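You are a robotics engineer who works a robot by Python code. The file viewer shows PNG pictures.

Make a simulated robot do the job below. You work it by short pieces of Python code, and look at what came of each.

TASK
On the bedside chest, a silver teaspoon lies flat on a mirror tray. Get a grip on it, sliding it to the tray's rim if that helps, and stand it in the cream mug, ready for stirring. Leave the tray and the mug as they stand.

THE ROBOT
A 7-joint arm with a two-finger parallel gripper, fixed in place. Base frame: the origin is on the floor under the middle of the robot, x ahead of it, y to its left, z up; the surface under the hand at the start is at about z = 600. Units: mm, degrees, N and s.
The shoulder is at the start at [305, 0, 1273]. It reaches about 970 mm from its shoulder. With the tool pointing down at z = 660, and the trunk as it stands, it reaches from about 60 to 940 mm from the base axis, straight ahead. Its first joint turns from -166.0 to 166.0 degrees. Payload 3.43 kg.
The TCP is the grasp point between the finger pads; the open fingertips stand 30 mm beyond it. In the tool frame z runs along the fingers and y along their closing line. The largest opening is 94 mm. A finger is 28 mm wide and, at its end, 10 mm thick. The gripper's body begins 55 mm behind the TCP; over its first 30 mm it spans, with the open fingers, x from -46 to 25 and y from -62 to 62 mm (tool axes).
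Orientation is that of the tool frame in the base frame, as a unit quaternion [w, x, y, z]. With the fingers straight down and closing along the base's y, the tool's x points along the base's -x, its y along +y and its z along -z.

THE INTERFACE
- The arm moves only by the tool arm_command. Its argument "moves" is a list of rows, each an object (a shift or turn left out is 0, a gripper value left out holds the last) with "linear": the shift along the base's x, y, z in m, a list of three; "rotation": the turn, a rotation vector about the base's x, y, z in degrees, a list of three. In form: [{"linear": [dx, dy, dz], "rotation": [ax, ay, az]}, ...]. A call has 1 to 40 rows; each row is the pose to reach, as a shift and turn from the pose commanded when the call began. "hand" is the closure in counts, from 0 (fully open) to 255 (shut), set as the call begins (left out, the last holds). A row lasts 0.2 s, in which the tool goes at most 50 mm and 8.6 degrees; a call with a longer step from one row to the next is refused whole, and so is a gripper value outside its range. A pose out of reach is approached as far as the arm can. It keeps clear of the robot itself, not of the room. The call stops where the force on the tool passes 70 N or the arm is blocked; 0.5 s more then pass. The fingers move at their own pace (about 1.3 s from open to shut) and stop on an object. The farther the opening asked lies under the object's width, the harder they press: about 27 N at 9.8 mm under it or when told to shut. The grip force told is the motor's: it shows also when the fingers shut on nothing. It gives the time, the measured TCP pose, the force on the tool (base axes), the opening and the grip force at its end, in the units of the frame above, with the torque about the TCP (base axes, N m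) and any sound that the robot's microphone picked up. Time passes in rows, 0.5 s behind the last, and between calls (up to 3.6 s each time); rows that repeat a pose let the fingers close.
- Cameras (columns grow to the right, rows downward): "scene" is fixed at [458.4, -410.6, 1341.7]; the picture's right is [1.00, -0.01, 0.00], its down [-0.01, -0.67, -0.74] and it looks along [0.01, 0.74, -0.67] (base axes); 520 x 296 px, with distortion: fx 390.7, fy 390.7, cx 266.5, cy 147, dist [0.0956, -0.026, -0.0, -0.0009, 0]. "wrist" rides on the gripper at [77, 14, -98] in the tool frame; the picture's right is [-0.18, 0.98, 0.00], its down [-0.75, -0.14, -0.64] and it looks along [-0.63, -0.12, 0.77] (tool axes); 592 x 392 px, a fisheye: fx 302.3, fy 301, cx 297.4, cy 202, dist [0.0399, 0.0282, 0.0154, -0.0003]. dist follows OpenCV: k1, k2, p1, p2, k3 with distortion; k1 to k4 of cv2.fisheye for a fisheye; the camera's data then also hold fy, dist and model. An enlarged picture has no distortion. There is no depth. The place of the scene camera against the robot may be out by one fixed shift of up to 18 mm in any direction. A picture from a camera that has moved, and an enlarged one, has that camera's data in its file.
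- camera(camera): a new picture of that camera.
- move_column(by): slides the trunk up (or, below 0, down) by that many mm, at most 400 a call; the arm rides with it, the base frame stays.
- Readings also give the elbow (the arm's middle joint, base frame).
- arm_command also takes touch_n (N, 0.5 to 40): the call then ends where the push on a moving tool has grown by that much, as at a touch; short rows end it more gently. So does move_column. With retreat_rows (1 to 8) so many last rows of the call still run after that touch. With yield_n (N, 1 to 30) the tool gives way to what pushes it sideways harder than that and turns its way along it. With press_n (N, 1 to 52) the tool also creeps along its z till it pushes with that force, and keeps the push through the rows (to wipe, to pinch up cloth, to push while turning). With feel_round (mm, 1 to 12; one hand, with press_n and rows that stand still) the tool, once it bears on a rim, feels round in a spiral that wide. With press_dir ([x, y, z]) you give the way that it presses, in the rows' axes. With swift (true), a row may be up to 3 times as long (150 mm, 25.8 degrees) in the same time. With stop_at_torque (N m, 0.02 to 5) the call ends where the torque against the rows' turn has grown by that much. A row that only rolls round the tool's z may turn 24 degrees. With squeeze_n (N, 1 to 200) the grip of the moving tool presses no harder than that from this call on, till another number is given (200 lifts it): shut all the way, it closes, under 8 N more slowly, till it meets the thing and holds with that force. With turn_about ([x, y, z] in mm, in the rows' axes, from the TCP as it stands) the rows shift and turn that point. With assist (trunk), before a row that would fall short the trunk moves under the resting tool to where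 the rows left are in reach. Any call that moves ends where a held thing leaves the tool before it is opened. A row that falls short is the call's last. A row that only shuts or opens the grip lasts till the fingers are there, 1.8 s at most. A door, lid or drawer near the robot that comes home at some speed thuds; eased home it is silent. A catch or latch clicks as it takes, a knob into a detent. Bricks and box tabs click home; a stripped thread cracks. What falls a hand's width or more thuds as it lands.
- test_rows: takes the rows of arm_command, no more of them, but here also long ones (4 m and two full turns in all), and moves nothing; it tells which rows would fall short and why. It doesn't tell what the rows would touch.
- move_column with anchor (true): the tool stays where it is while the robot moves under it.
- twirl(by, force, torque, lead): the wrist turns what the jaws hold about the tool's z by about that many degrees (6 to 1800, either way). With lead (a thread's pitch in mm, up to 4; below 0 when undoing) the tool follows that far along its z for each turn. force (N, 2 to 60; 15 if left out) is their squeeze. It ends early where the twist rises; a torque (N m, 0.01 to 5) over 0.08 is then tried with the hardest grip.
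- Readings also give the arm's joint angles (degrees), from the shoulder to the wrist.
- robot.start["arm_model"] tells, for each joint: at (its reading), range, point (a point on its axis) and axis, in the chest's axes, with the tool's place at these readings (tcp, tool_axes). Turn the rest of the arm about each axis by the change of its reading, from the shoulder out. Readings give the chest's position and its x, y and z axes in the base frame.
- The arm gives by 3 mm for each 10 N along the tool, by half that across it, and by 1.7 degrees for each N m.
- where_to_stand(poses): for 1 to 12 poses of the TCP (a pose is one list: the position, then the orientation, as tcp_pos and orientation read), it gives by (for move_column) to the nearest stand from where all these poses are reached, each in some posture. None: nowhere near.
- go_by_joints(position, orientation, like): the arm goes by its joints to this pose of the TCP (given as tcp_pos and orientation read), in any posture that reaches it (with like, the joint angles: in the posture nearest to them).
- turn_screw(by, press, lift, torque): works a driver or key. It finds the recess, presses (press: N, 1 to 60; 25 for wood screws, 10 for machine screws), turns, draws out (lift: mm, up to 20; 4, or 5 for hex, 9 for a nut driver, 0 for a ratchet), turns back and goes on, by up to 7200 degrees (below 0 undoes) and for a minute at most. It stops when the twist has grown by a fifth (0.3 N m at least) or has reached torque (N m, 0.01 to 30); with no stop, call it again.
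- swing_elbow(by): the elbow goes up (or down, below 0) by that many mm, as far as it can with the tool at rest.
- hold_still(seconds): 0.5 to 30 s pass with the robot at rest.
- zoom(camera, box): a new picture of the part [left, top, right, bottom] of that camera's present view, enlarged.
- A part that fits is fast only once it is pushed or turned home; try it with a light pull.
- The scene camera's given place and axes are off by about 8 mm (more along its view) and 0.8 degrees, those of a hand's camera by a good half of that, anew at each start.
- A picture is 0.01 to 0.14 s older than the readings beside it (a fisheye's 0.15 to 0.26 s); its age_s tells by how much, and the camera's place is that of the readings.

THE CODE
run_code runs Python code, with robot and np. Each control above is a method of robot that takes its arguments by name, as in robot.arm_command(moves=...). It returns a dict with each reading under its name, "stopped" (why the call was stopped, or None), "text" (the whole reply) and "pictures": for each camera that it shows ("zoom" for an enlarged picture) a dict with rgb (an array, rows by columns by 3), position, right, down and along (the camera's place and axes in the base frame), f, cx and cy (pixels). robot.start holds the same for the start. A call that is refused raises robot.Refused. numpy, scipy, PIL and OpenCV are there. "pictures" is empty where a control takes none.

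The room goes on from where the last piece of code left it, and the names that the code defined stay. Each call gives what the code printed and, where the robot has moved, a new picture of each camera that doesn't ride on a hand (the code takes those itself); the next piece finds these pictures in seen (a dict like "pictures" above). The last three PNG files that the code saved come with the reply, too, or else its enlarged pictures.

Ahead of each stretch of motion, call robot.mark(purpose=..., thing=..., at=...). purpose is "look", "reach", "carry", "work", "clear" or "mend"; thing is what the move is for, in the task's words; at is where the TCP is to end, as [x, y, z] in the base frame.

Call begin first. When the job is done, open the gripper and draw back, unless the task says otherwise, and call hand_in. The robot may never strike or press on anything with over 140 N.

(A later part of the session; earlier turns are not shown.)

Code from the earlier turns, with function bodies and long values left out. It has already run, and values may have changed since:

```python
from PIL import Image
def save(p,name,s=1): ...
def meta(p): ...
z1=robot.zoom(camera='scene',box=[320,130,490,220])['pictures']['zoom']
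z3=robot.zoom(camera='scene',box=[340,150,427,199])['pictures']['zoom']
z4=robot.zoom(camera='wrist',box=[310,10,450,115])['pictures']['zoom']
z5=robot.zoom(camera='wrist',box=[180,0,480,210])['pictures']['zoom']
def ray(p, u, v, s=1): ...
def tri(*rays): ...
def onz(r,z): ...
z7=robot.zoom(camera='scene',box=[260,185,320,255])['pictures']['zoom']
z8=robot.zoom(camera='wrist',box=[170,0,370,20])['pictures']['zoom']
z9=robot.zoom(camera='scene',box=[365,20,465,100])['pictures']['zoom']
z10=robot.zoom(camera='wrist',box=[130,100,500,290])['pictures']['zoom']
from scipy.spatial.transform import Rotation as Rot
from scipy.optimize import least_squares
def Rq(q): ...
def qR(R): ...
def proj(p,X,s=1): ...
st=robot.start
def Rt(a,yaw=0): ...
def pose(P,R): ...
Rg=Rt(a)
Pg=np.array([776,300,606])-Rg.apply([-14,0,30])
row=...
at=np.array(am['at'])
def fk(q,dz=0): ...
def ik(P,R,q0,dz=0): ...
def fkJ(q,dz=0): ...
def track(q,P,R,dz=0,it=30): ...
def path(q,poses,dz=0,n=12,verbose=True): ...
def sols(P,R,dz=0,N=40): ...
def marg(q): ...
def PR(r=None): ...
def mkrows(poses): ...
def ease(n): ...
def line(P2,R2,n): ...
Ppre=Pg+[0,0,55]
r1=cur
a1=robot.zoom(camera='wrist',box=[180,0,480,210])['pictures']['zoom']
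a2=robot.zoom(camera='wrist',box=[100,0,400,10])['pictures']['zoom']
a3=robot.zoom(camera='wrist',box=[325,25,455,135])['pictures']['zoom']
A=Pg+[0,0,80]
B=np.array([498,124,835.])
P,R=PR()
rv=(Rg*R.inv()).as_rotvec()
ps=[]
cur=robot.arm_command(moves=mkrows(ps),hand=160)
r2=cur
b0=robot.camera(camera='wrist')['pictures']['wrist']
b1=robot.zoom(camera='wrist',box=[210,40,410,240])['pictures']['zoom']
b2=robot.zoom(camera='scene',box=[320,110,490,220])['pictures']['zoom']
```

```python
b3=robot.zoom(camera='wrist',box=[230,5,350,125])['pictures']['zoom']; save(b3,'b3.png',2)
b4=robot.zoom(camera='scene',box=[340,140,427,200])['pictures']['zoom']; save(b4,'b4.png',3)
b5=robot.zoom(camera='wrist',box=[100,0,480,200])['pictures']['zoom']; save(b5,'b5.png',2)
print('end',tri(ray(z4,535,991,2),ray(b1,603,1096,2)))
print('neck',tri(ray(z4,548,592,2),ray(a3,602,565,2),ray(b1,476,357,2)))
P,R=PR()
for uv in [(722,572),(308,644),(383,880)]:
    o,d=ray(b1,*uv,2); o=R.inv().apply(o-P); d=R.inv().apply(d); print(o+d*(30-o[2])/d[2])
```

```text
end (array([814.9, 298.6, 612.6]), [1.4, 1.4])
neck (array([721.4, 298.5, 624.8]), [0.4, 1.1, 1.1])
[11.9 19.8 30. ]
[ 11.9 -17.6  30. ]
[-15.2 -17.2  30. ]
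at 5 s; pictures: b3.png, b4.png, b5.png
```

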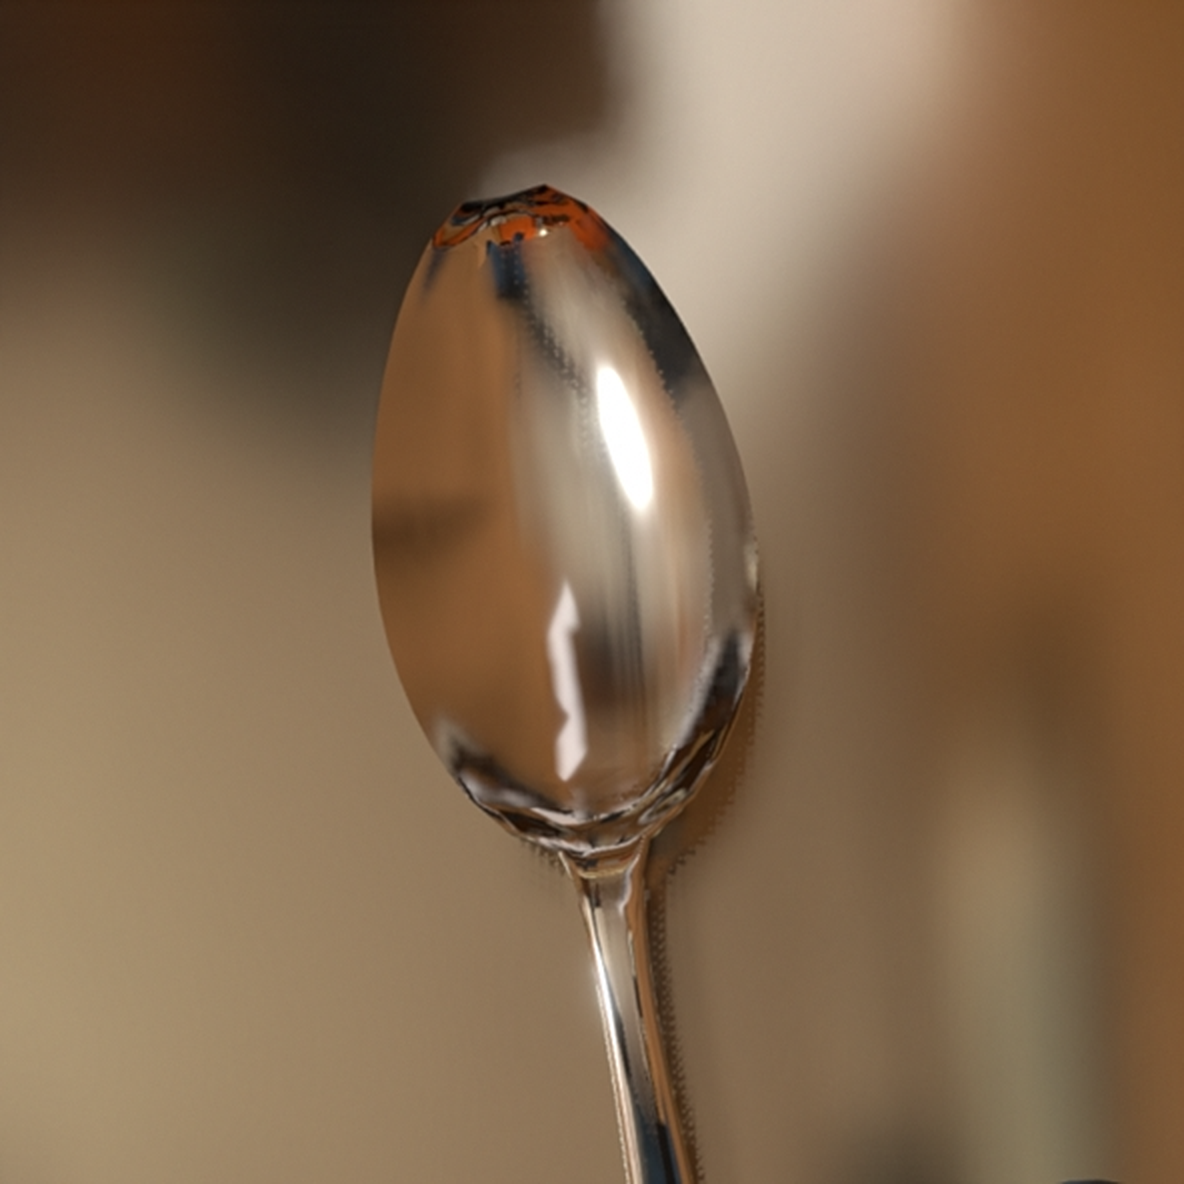

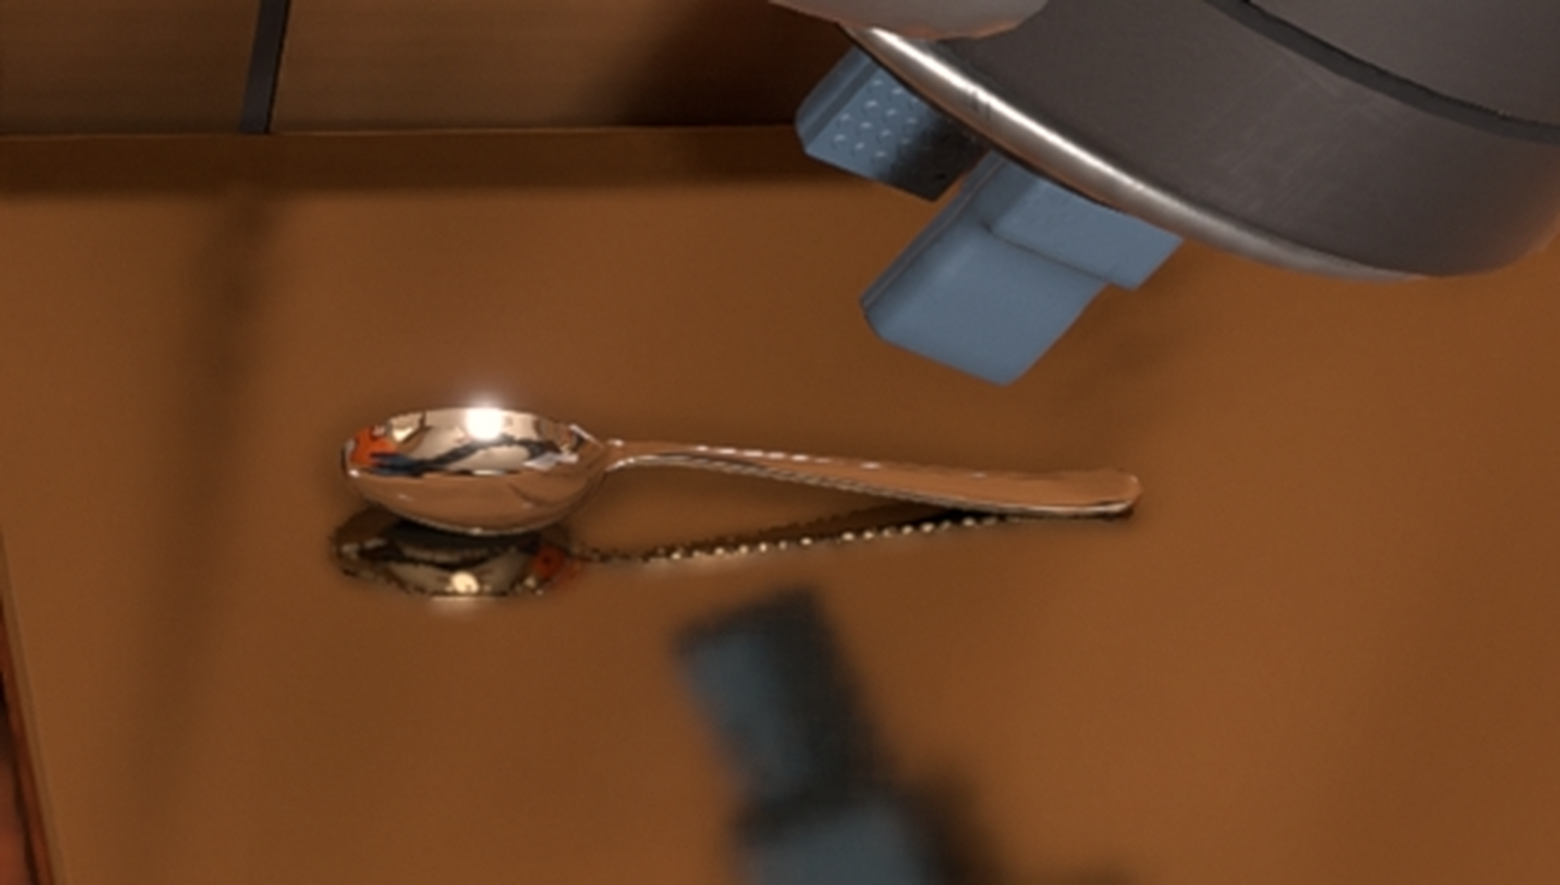

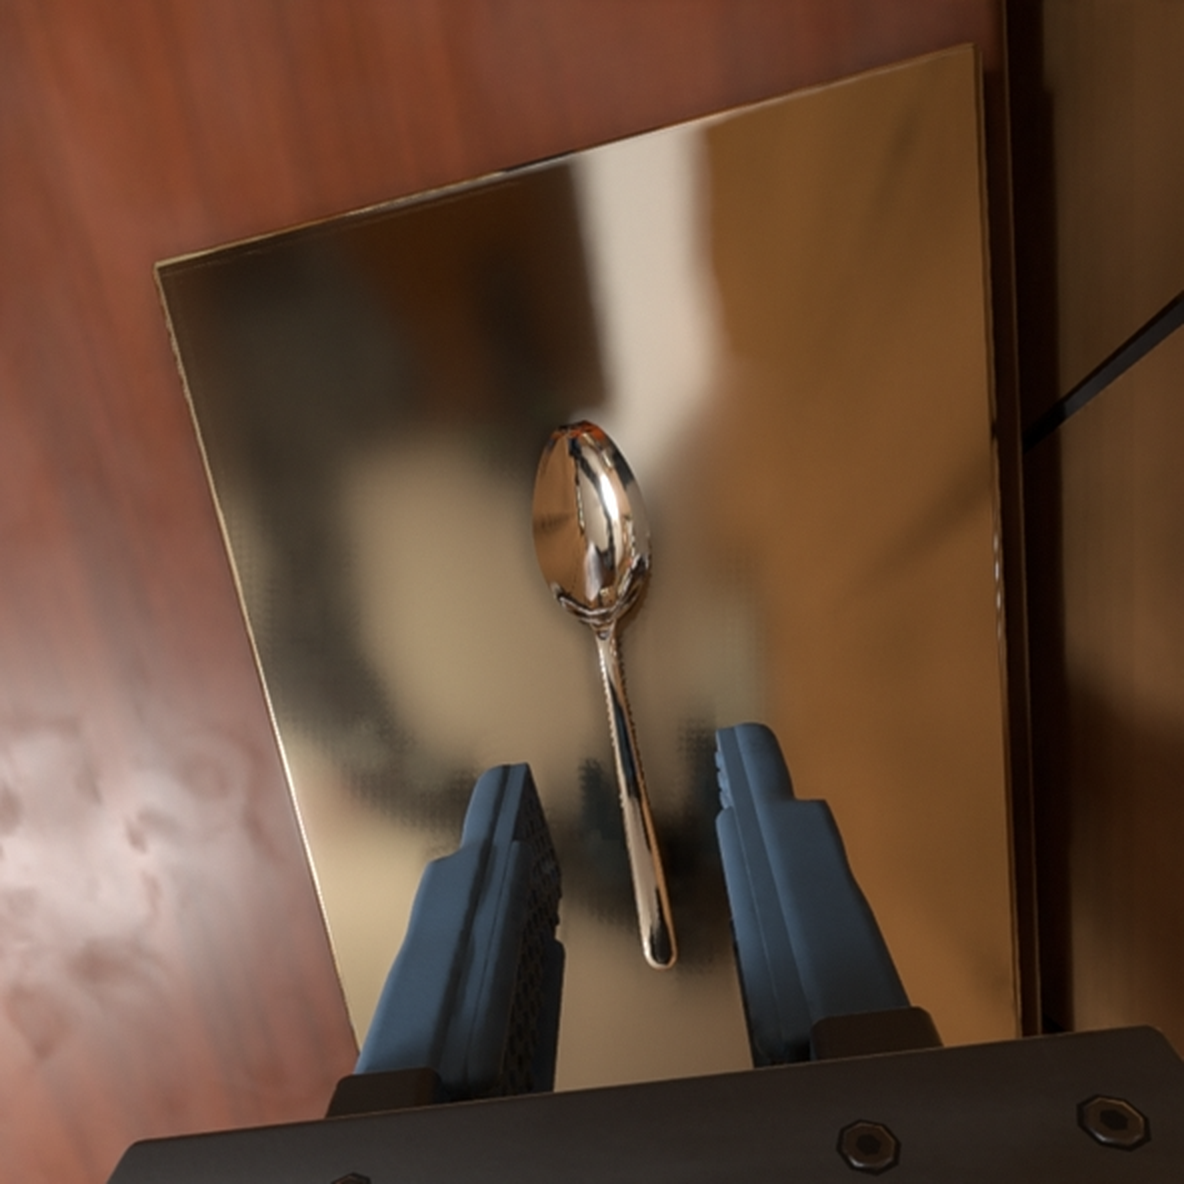

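```python
obs={ # name: [(pic,u,v,s,cam,reading)]
'tip':[(z3,163,252,2,'s',st),(z4,562,323,2,'w',st),(a3,627,233,2,'w',r1),(b3,505,193,2,'w',r2)],
'neck':[(z3,385,249,2,'s',st),(z4,548,592,2,'w',st),(a3,602,565,2,'w',r1),(b1,476,357,2,'w',r2)],
'end':[(z3,815,281,2,'s',st),(z4,535,991,2,'w',st),(b1,603,1096,2,'w',r2)],
'FL':[(z1,45,242,1,'s',st),(z7,1350,250,3,'s',st),(z5,492,234,2,'w',st),(a1,500,248,2,'w',r1),(b5,156,264,2,'w',r2)],
'FR':[(z1,493,235,1,'s',st),(z5,573,897,2,'w',st),(a1,589,991,2,'w',r1)],
'BL':[(z1,14,67,1,'s',st),(z5,996,110,2,'w',st),(a1,1119,96,2,'w',r1),(b5,976,43,2,'w',r2)],
}
names=list(obs)
X0={n:tri(*[ray(*o[:4]) for o in obs[n]])[0] for n in names}
def corr(p,cam,rd,x):
    q=dict(p)
    if cam=='s': dR=Rot.from_rotvec(x[3:6],degrees=True); dt=x[0:3]
    else:
        R=Rq(rd['orientation']); dR=Rot.from_rotvec(R.apply(x[9:12]),degrees=True); dt=R.apply(x[6:9])
    q['position']=p['position']+dt
    for k in ('right','down','along'): q[k]=dR.apply(p[k])
    return q
fo=[(z10,821,373,2,'w',st,1,1,0),(z10,815,522,2,'w',st,-1,1,0),(z10,248,473,2,'w',st,1,-1,0),(z10,305,598,2,'w',st,-1,-1,0),
(b1,722,572,2,'w',r2,1,1,0),(b1,308,644,2,'w',r2,1,-1,0),(b1,383,880,2,'w',r2,-1,-1,0),
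(b4,804,152,3,'s',r2,1,1,0),(b4,935,201,3,'s',r2,-1,1,0),(b4,861,300,3,'s',r2,1,-1,0),(z9,580,738,3,'s',st,1,-1,0)]
def res(x):
    r=list(x[0:3]/10)+list(x[3:6]/0.6)+list(x[6:9]/3)+list(x[9:12]/0.35)+[(x[12]-13.5)/1,(x[13]-0.5)/1]
    for i,n in enumerate(names):
        X=x[14+3*i:17+3*i]
        for p,u,v,s,c,rd in obs[n]:
            o,d=ray(corr(p,c,rd,x),u,v,s); r+=list(np.cross(X-o,d)/1.0)
    for p,u,v,s,c,rd,sx,sy,_ in fo:
        P,R=PR(rd); X=P+R.apply([sx*x[12],sy*(rd['width']/2+x[13]),30])
        o,d=ray(corr(p,c,rd,x),u,v,s); r+=list(np.cross(X-o,d)/(0.7 if c=='w' else 1.2))
    z=[x[16+3*names.index(n)] for n in ('FL','FR','BL','end')]
    r+=[(z[0]-z[1])/1,(z[0]-z[2])/1,(z[3]-2.5-z[0])/1]
    return np.array(r)
sol=least_squares(res,np.r_[np.zeros(12),13.5,.5,np.concatenate([X0[n] for n in names])]); xc=sol.x
np.set_printoptions(precision=2)
print(xc[:14],sol.cost)
PT={n:xc[14+3*i:17+3*i] for i,n in enumerate(names)}; print(PT)
# mug fit
rim=[(z7,u,v,3,'s',st) for u,v in [(515,295),(1007,305),(760,109),(765,492),(580,170),(940,178)]]+[(z8,u,v,2,'w',st) for u,v in [(160,0),(230,85),(300,133),(370,142),(450,100),(517,0)]]+[(a2,u,v,2,'w',r1) for u,v in [(225,0),(262,120),(330,235),(410,297),(470,308),(560,255),(610,130)]]
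bot=[(z7,u,v,3,'s',st) for u,v in [(750,813),(620,775),(880,777)]]+[(a2,u,v,2,'w',r1) for u,v in [(545,358),(600,338),(640,280)]]+[(z8,u,v,2,'w',st) for u,v in [(440,189),(500,165),(550,105)]]
def rm(m):
    r=[]
    for L,z,rad in((rim,m[2],m[3]),(bot,m[4],m[3]-0.5)):
        for p,u,v,s,c,rd in L:
            o,d=ray(corr(p,c,rd,xc),u,v,s); X=o+d*(z-o[2])/d[2]; r.append(np.hypot(*(X[:2]-m[:2]))-rad)
    return r
sm=least_squares(rm,[498,114,700,40,602]); print(sm.x,sm.fun)
cb=corr(b1,'w',r2,xc)
for uv,z in [((541,720),617),((513,720),617),((570,720),617),((500,500),622),((580,950),612)]: print(onz(ray(cb,*uv,2),z-610+PT['FL'][2]))
```

```text
[ -0.17   7.12 -14.94   0.64   0.65   0.21  -0.49  -1.68   3.39  -0.02  -0.18   0.16  13.64   1.06] 13.115496879984049
{'tip': array([675.05, 297.79, 624.21]), 'neck': array([721.95, 296.18, 625.44]), 'end': array([814.14, 296.32, 613.65]), 'FL': array([616.2 , 199.06, 610.99]), 'FR': array([950.77, 198.33, 611.1 ]), 'BL': array([615.86, 395.19, 610.93])}
[500.43 121.29 694.74  39.28 607.5 ] [-0.14  1.34  0.89  0.46 -0.33  0.69  0.45  0.25  0.72  0.44 -0.54 -0.39 -0.88 -0.92 -0.13  0.18  0.23  0.33  1.06  0.7  -0.03  0.38 -1.14 -0.46 -0.05 -0.81 -1.18 -1.16]
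[764.  296.4 618. ]
[763.4 293.  618. ]
[764.5 299.9 618. ]
[737.8 296.1 623. ]
[794.5 296.3 613. ]
at 5 s; pictures: none, as the robot has not moved
```

```python
Pg=np.array([774,296.4,611.6])-Rg.apply([-14,0,30]); print(Pg)
robot.mark(purpose='reach',thing='silver teaspoon',at=[float(x) for x in Pg])
cur=robot.arm_command(moves=mkrows(line(Pg+[0,0,5],Rg,5))); print(cur['text'])
r3=cur
c1=robot.zoom(camera='wrist',box=[210,60,410,260])['pictures']['zoom']; save(c1,'c1.png',2)
c2=robot.zoom(camera='scene',box=[340,145,427,205])['pictures']['zoom']; save(c2,'c2.png',3)
```

```text
[775.15 296.4  644.69]
t: 6.5
tcp_pos: [776.3, 296.5, 649.9]
orientation: [-0.236, 0.002, 0.972, 0.0]
force: [-0.5, -0.1, 0.4]
torque: [-0.01, -0.02, 0.01]
width: 34.5
gripper_force: 0.1
joint angles: [-1.8, 61.2, -96.1, 48.2, -86.7, 83.7, -130.1]
elbow: [654.2, 52.9, 986.4]
joints allow a turn about the tool's z of: [300.0, -40.0]
trunk travel left (down, up): [-298.0, 192.0]
chest position: [307.3, 0.7, 1181.8]
chest axes: [[1.0, -0.0001, -0.0017], [0.0001, 1.0, -0.0006], [0.0017, 0.0006, 1.0]]
at 6 s; pictures: scene, c1.png, c2.png
```

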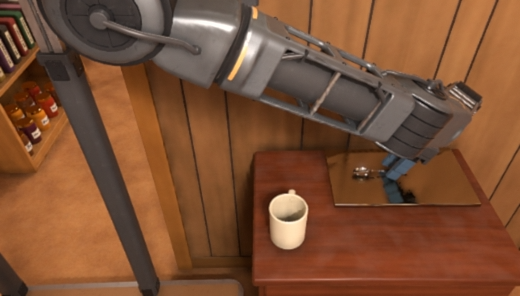

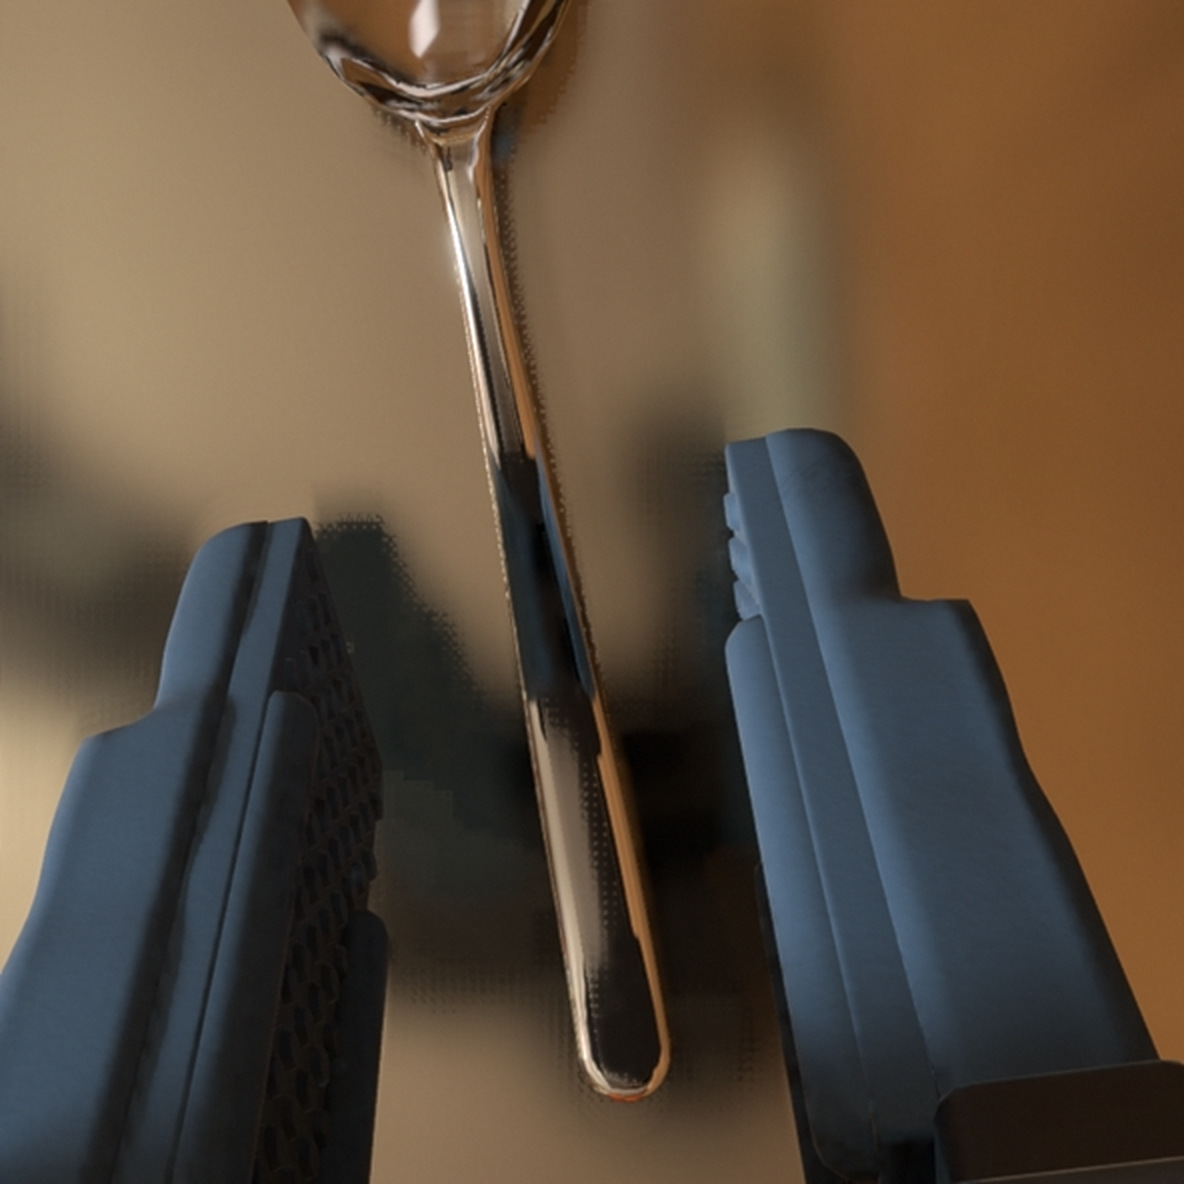

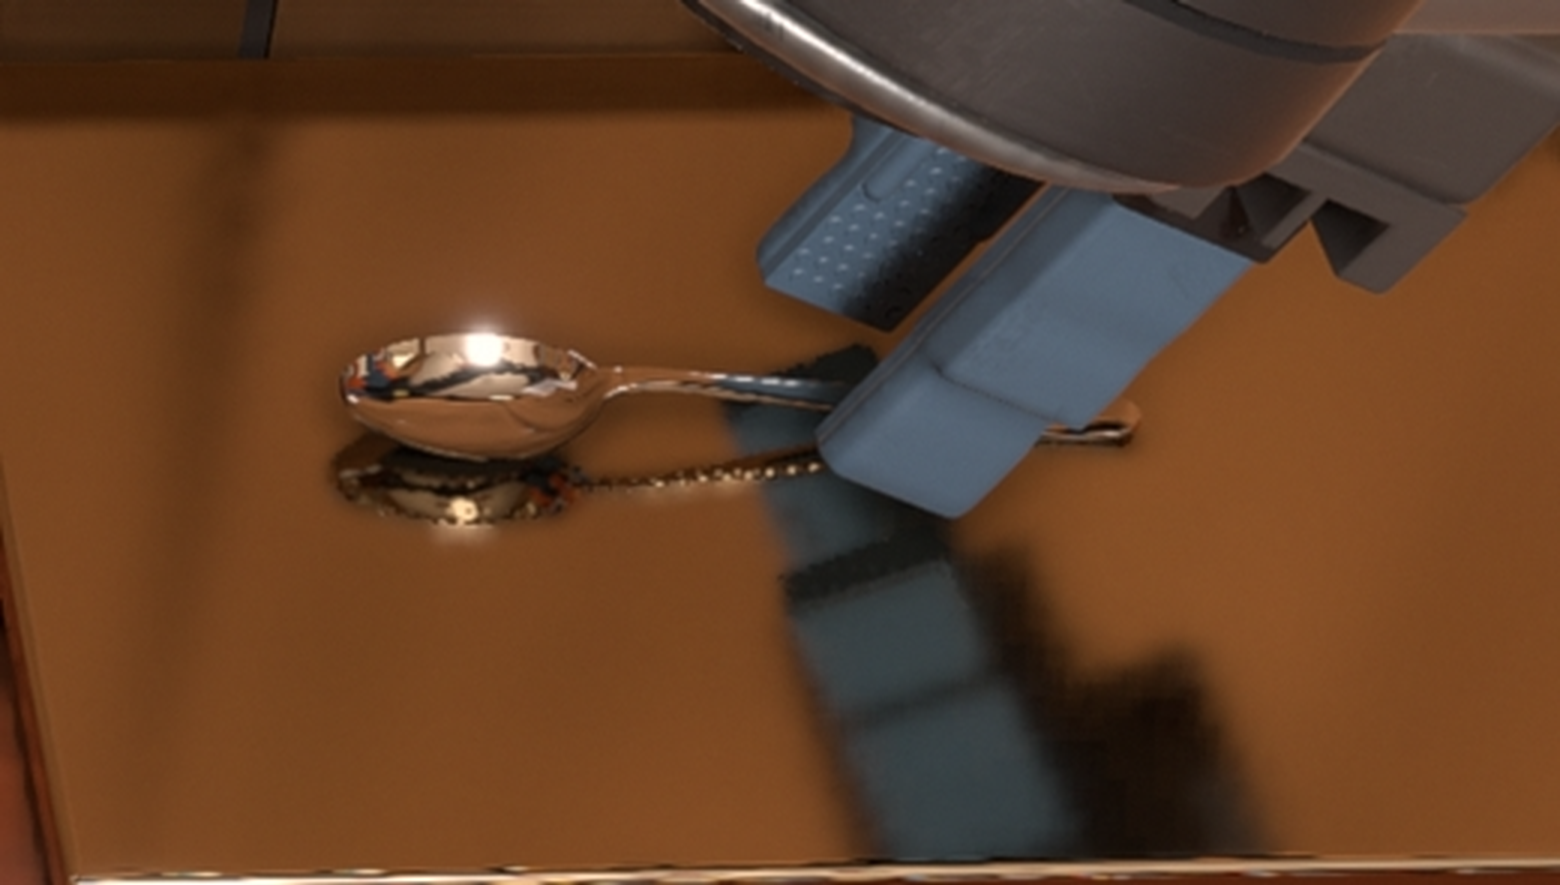

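```python
rows=[{'linear':[-min(k,5)*0.0003,0,-0.0006*k],'rotation':[0,0,0]} for k in range(1,15)]
cur=robot.arm_command(moves=rows,touch_n=2.5); print(cur['text'])
r4=cur
P,R=PR(); print(P+R.apply([-14,0,30]))
c3=robot.zoom(camera='scene',box=[350,150,420,195])['pictures']['zoom']; save(c3,'c3.png',3)
```

```text
t: 8.6
tcp_pos: [775.1, 295.3, 645.6]
orientation: [-0.235, 0.003, 0.972, 0.0]
force: [-0.5, -1.3, 0.2]
torque: [0.01, -0.02, 0.01]
width: 34.5
gripper_force: 0.1
joint angles: [-2.0, 60.9, -96.2, 47.8, -86.8, 83.3, -130.3]
elbow: [652.2, 50.4, 983.7]
joints allow a turn about the tool's z of: [300.0, -40.0]
trunk travel left (down, up): [-298.0, 192.0]
chest position: [307.3, 0.7, 1181.8]
chest axes: [[1.0, 0.0, -0.0017], [0.0, 1.0, -0.0006], [0.0017, 0.0006, 1.0]]
stopped in row 8: the force on the tool changed by as much as was asked; the commanded pose now lies on the row's line, as far along as the tool got
[773.85 295.26 612.52]
at 9 s; pictures: scene, c3.png
```

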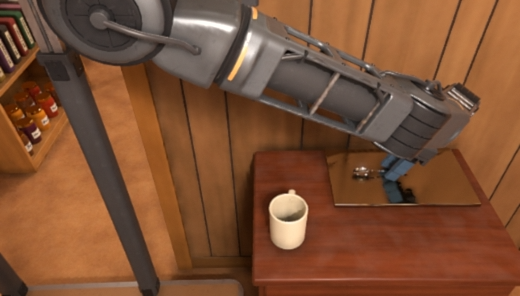

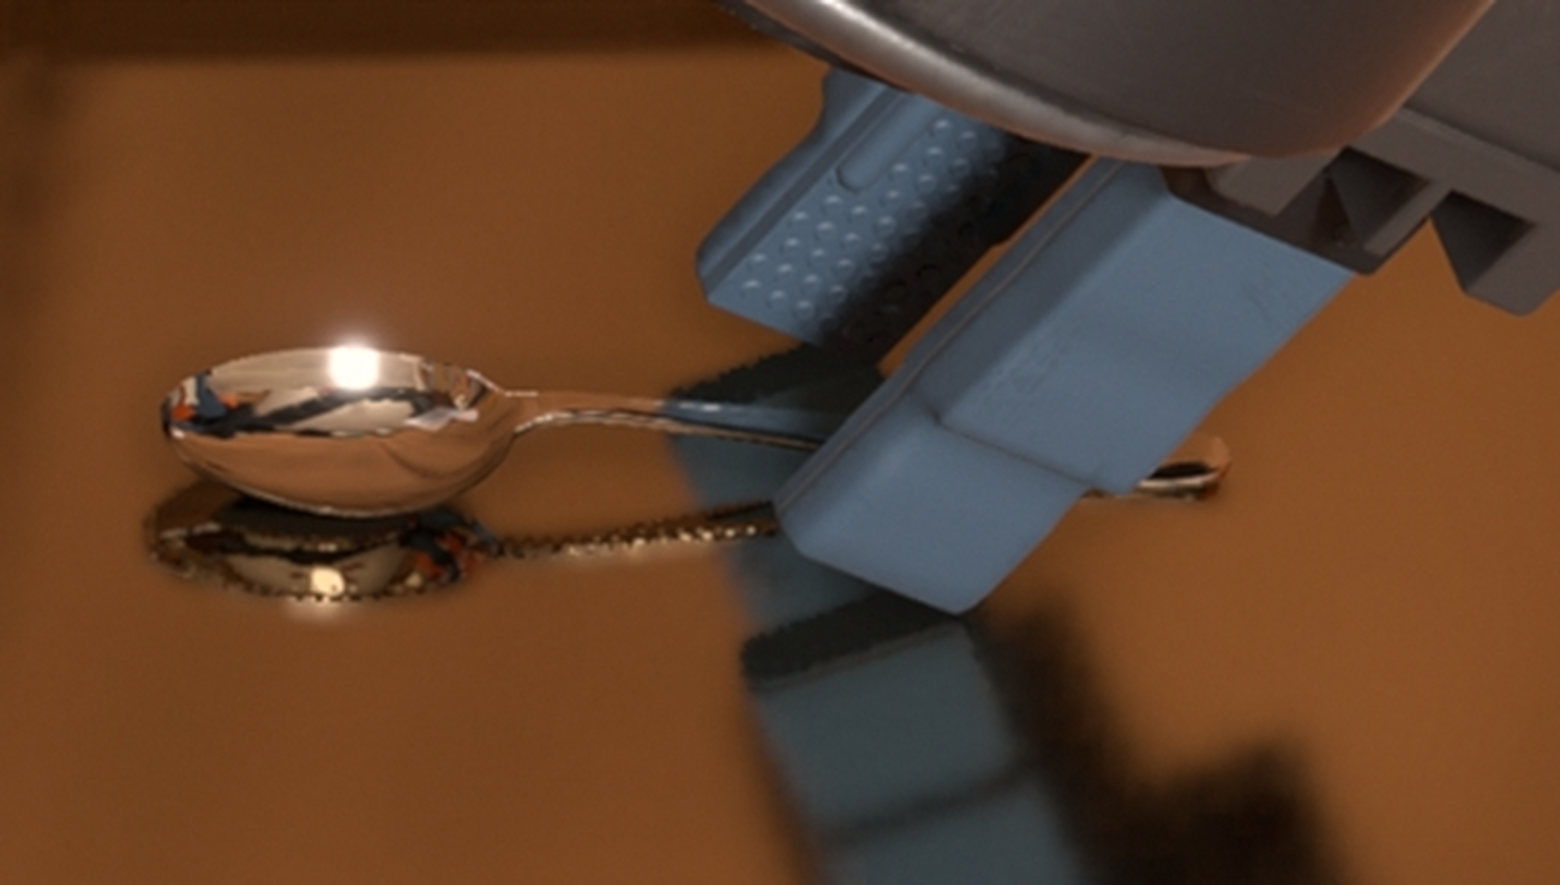

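```python
cur=robot.arm_command(moves=[{'linear':[0,0,0],'rotation':[0,0,0]}],hand=255); print(cur['text'])
r5=cur
d1=robot.zoom(camera='wrist',box=[190,10,420,260])['pictures']['zoom']; save(d1,'d1.png',2)
d2=robot.zoom(camera='scene',box=[350,150,420,195])['pictures']['zoom']; save(d2,'d2.png',3)
```

```text
t: 9.5
tcp_pos: [774.9, 295.4, 644.8]
orientation: [-0.236, 0.003, 0.972, -0.001]
force: [0.7, 0.7, -0.5]
mean force: [0.11, -0.19, 0.24]
torque: [0.02, -0.02, -0.01]
width: 6.3
gripper_force: 27.3
joint angles: [-1.9, 60.9, -96.2, 47.9, -86.8, 83.4, -130.2]
elbow: [652.2, 50.4, 983.7]
joints allow a turn about the tool's z of: [300.0, -40.0]
trunk travel left (down, up): [-298.0, 192.0]
chest position: [307.3, 0.7, 1181.8]
chest axes: [[1.0, 0.0, -0.0017], [0.0, 1.0, -0.0006], [0.0017, 0.0006, 1.0]]
at 10 s; pictures: scene, d1.png, d2.png
```

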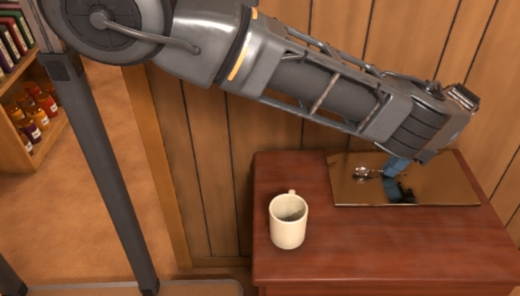

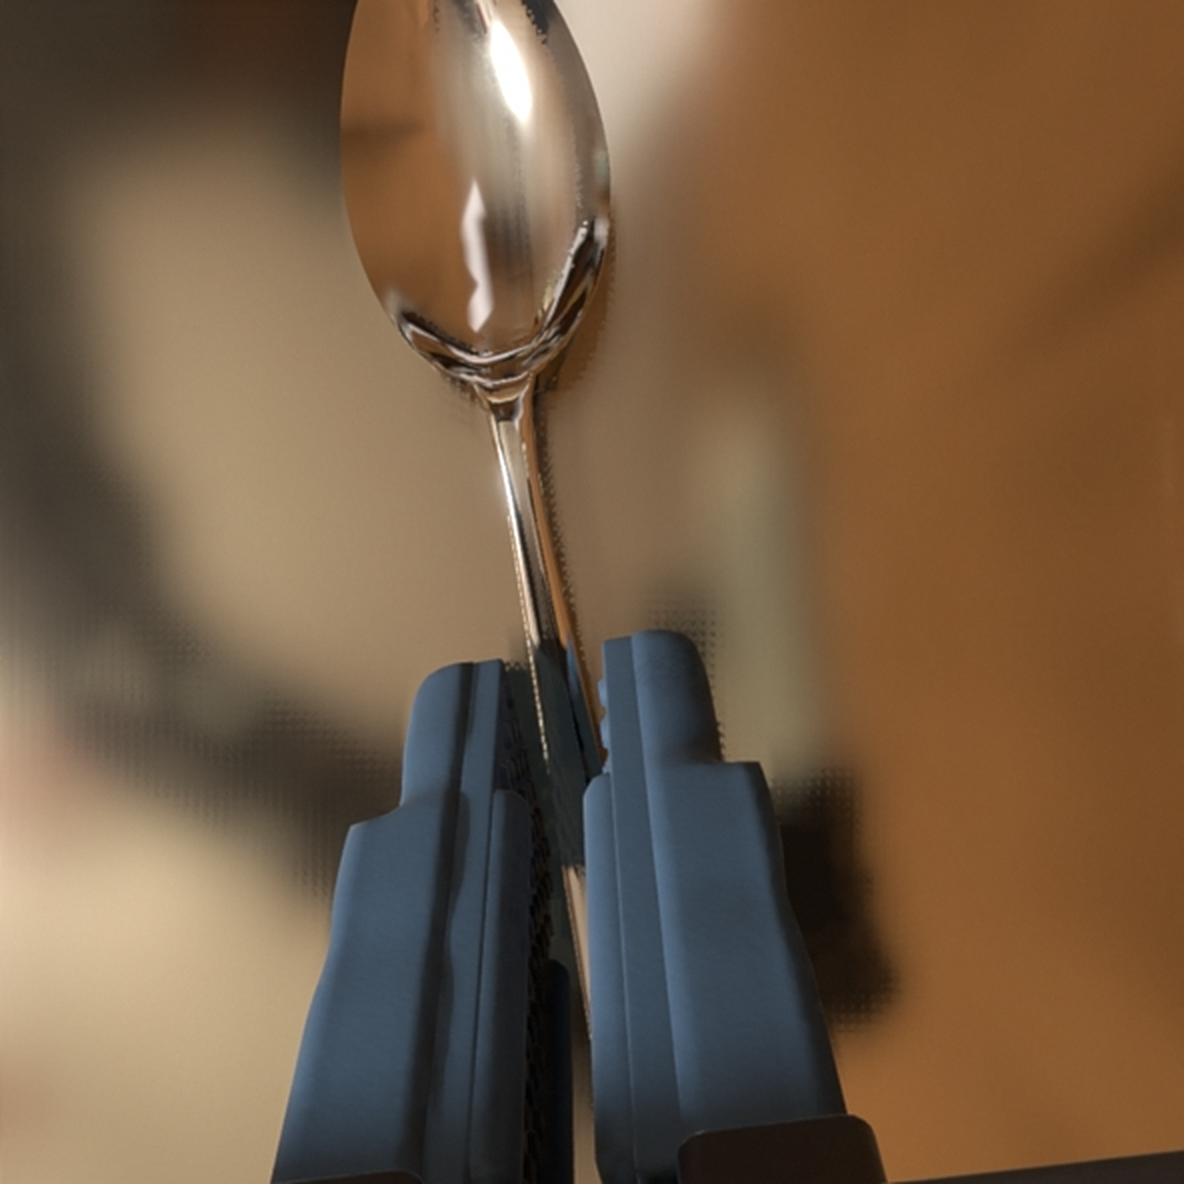

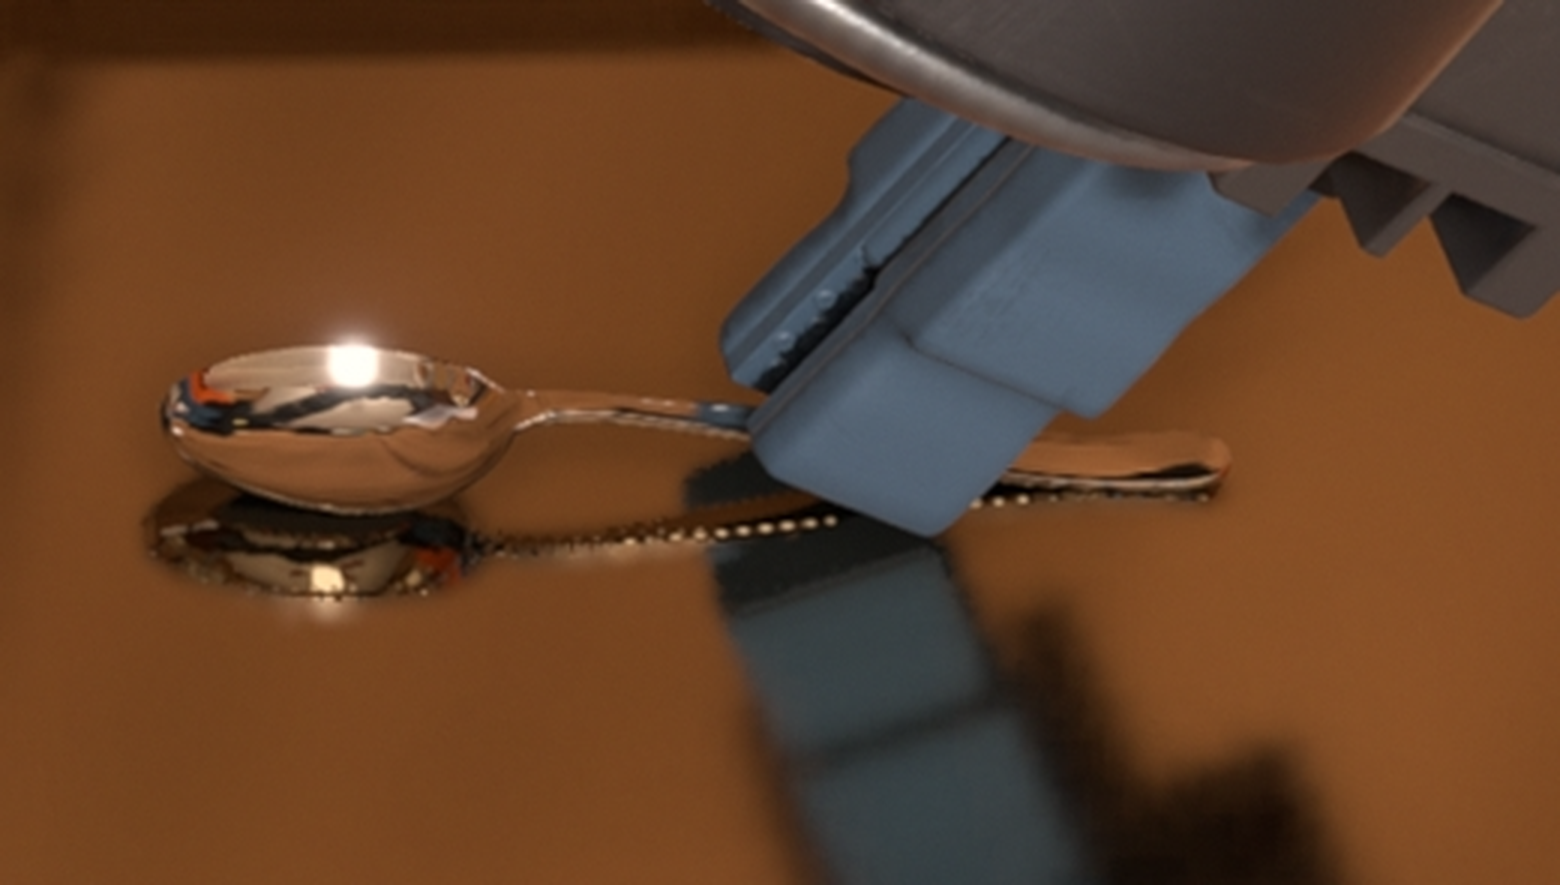

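```python
P,R=PR()
SP={n:R.inv().apply(PT[n]-P) for n in('tip','neck','end')}; print(SP)
d0=robot.zoom(camera='wrist',box=[160,0,440,200])['pictures']['zoom']
robot.mark(purpose='carry',thing='silver teaspoon',at=[500,128,735])
cur=robot.arm_command(moves=mkrows(line(P+[-4,-4,45],R,5))); print(cur['text'])
r6=cur
e0=robot.zoom(camera='wrist',box=[160,0,440,200])['pictures']['zoom']
Image.fromarray(np.hstack([d0['rgb'],e0['rgb']]).astype(np.uint8)).save('e0.png')
e2=robot.zoom(camera='scene',box=[340,135,427,195])['pictures']['zoom']; save(e2,'e2.png',3)
P,R=PR(); print({n:proj(corr(e2,'s',cur,xc),P+R.apply(SP[n]),3) for n in SP})
```

```text
{'tip': array([79.3 ,  1.93, 64.08]), 'neck': array([38.18,  0.57, 41.48]), 'end': array([-49.15,   1.24,   9.68])}
t: 10.9
tcp_pos: [772.6, 290.7, 690.8]
orientation: [-0.235, 0.003, 0.972, -0.001]
force: [-0.1, 0.5, -0.7]
torque: [0.01, -0.02, 0.01]
width: 6.3
gripper_force: 27.6
joint angles: [3.3, 63.9, -96.7, 58.8, -86.5, 86.0, -124.0]
elbow: [666.5, 14.6, 1001.5]
joints allow a turn about the tool's z of: [300.0, -40.0]
trunk travel left (down, up): [-298.0, 192.0]
chest position: [307.3, 0.6, 1181.8]
chest axes: [[1.0, 0.0, -0.0017], [0.0, 1.0, -0.0005], [0.0017, 0.0005, 1.0]]
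{'tip': array([370.95, 353.08]), 'neck': array([658.19, 349.77]), 'end': array([1200.84,  392.12])}
at 11 s; pictures: scene, e0.png, e2.png
```

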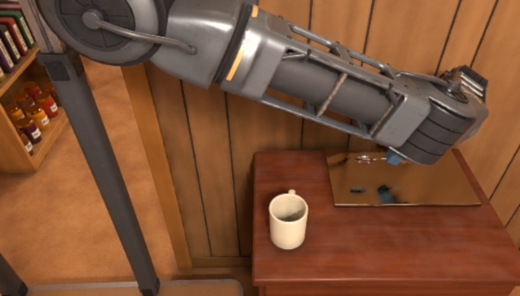

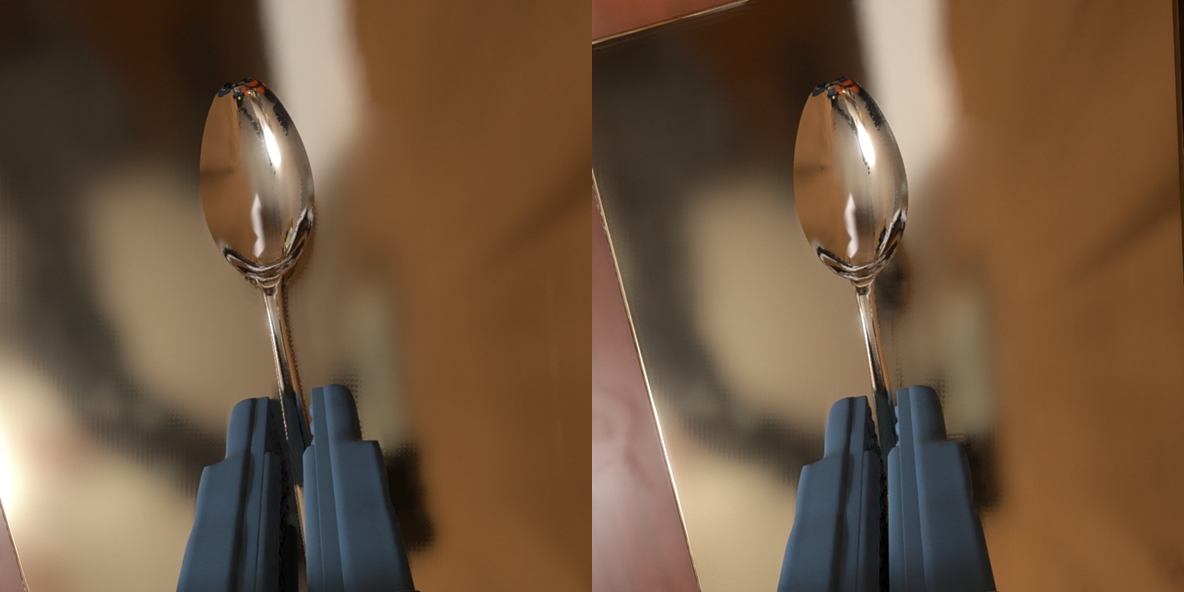

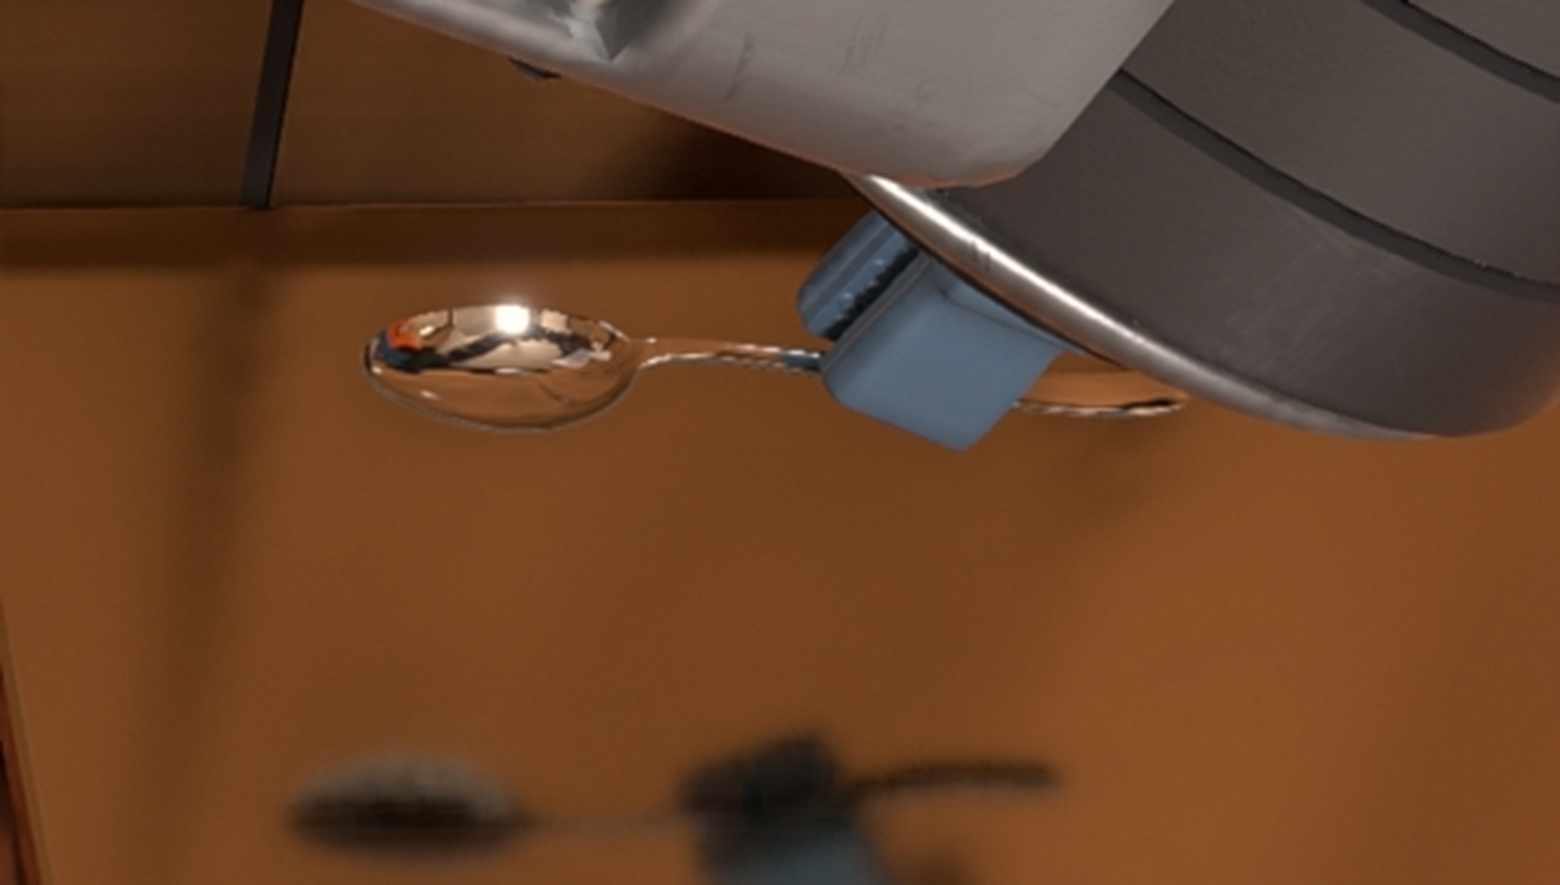

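```python
M=np.array([500.4,121.3]); YAW=-120; TILT=-43
Rp=Rt(TILT,YAW); side=-Rot.from_euler('z',YAW,degrees=True).apply([1,0,0]); print(side)
ax=Rp.apply(SP['end']-SP['tip']); print('lean',np.degrees(np.arccos(ax[2]/np.linalg.norm(ax))))
tipA=np.r_[M,718]+side*10; PA=tipA-Rp.apply(SP['tip'])
tipB=np.r_[M,611]+side*21; PB=tipB-Rp.apply(SP['tip']); print(PA,PB)
P,R=PR(); dR=R*Rt(27).inv()
ps=[]
for s in ease(26):
    hz=1-(1-s)**2.2
    r=Rot.from_rotvec(dR.as_rotvec()*(1-s))*Rt(27+(TILT-27)*s,YAW*s)
    p=P+(PA-P)*np.array([s,s,hz]); ps.append((p,r))
q=np.array(cur['joint angles'])
for p,r in ps[1::2]:
    q,e=track(q,p,r,-90)
    print(p.round(),'tip',(p+r.apply(SP['tip'])).round(),'wrist',(p+r.apply([0,0,-205])).round(),'cam',(p+r.apply([77,14,-98])).round(),q.round())
print(robot.test_rows(moves=mkrows(ps+[(PB,Rp)]))['text'])
f1=robot.zoom(camera='scene',box=[370,40,510,180])['pictures']['zoom']; save(f1,'f1.png',2); print(proj(corr(f1,'s',cur,xc),P+R.apply([0,0,-205]),2),proj(corr(f1,'s',cur,xc),P+R.apply([0,0,-305]),2))
```

```text
[ 0.5   0.87 -0.  ]
lean 24.04984582970335
[496.58 118.54 818.95] [502.08 128.07 711.95]
[768. 288. 696.] tip [669. 294. 673.] wrist [858. 285. 880.] cam [742. 303. 817.] [   5.   64.  -97.   62.  -87.   85. -121.]
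[755. 280. 708.] tip [658. 295. 680.] wrist [833. 269. 897.] cam [724. 299. 828.] [  11.   65.  -99.   73.  -90.   82. -110.]
[735. 267. 726.] tip [645. 296. 689.] wrist [795. 250. 921.] cam [697. 294. 843.] [  17.   66. -101.   86.  -96.   79.  -93.]
[710. 252. 746.] tip [631. 295. 699.] wrist [746. 234. 947.] cam [667. 291. 857.] [  23.   68. -104.   99. -104.   77.  -73.]
[682. 234. 766.] tip [618. 289. 707.] wrist [693. 225. 970.] cam [637. 290. 869.] [  25.   69. -106.  111. -112.   81.  -51.]
[650. 215. 784.] tip [607. 275. 714.] wrist [642. 226. 988.] cam [612. 290. 876.] [  26.   70. -108.  120. -118.   89.  -28.]
[619. 195. 798.] tip [595. 254. 718.] wrist [602. 234. 998.] cam [594. 288. 877.] [  24.   69. -108.  125. -119.  100.   -8.]
[588. 175. 808.] tip [581. 228. 720.] wrist [ 576.  244. 1000.] cam [584. 282. 874.] [  22.   67. -108.  127. -115.  110.   10.]
[559. 157. 814.] tip [563. 198. 721.] wrist [564. 251. 996.] cam [579. 270. 866.] [  19.   70. -110.  128. -106.  111.   28.]
[534. 142. 817.] tip [543. 171. 720.] wrist [561. 252. 988.] cam [576. 253. 856.] [  19.   71. -112.  127.  -97.  111.   41.]
[514. 130. 819.] tip [524. 149. 719.] wrist [563. 248. 979.] cam [573. 236. 847.] [  20.   69. -113.  127.  -92.  113.   49.]
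[501. 121. 819.] tip [511. 135. 718.] wrist [565. 242. 972.] cam [571. 223. 841.] [  22.   68. -113.  126.  -89.  113.   54.]
[497. 119. 819.] tip [505. 130. 718.] wrist [566. 240. 969.] cam [570. 218. 838.] [  22.   67. -113.  126.  -87.  113.   56.]
every row is in reach
[755.86 197.74] [917.35  30.67]
at 11 s; pictures: scene, f1.png
```

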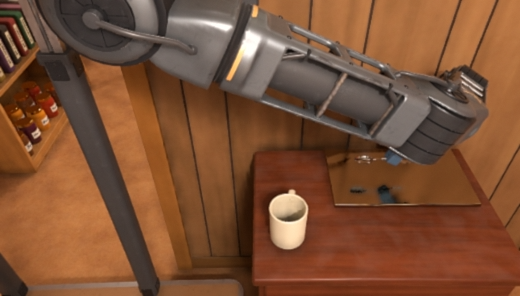

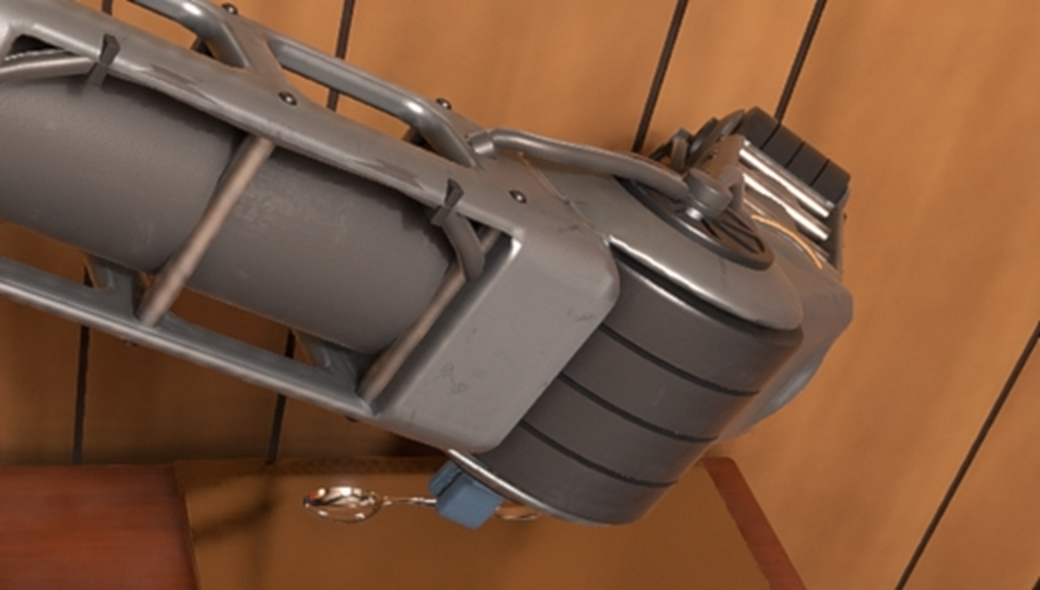

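```python
robot.mark(purpose='carry',thing='silver teaspoon',at=[float(x) for x in PB])
cur=robot.arm_command(moves=mkrows(ps)); print(cur['text'])
r7=cur
g0=robot.zoom(camera='wrist',box=[160,0,440,200])['pictures']['zoom']; 
g2=robot.zoom(camera='scene',box=[230,130,350,255])['pictures']['zoom']; 
from PIL import ImageDraw
def over(p,cam,name,s):
    P,R=PR(); c=corr(p,cam,cur,xc)
    im=Image.fromarray(p['rgb'].astype(np.uint8)); im=im.resize((im.width*s,im.height*s),Image.LANCZOS); d=ImageDraw.Draw(im)
    X=[P+R.apply(SP[n]) for n in SP]+[np.r_[M+39.3*np.array([np.cos(a),np.sin(a)]),695] for a in np.radians(np.arange(0,360,20))]
    for x in X:
        u,v=proj(c,x,s); d.ellipse([u-2,v-2,u+2,v+2],fill=(0,255,0))
    im.save(name)
over(g0,'w','g0.png',2); over(g2,'s','g2.png',3)
P,R=PR(); print(P+R.apply(SP['tip']))
```

```text
t: 17.1
tcp_pos: [495.9, 119.6, 818.4]
orientation: [0.181, 0.806, 0.465, -0.319]
force: [0.2, -0.8, -0.3]
torque: [-0.03, 0.02, -0.05]
width: 6.3
gripper_force: 27.6
joint angles: [16.0, 78.9, -119.9, 126.8, -82.0, 98.4, 55.2]
elbow: [692.2, -74.6, 1085.8]
joints allow a turn about the tool's z of: [120.0, -220.0]
trunk travel left (down, up): [-298.0, 192.0]
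chest position: [307.1, 0.3, 1181.9]
chest axes: [[1.0, 0.0, -0.0015], [0.0, 1.0, -0.0003], [0.0015, 0.0003, 1.0]]
[504.3  131.2  717.44]
at 17 s; pictures: scene, g0.png, g2.png
```

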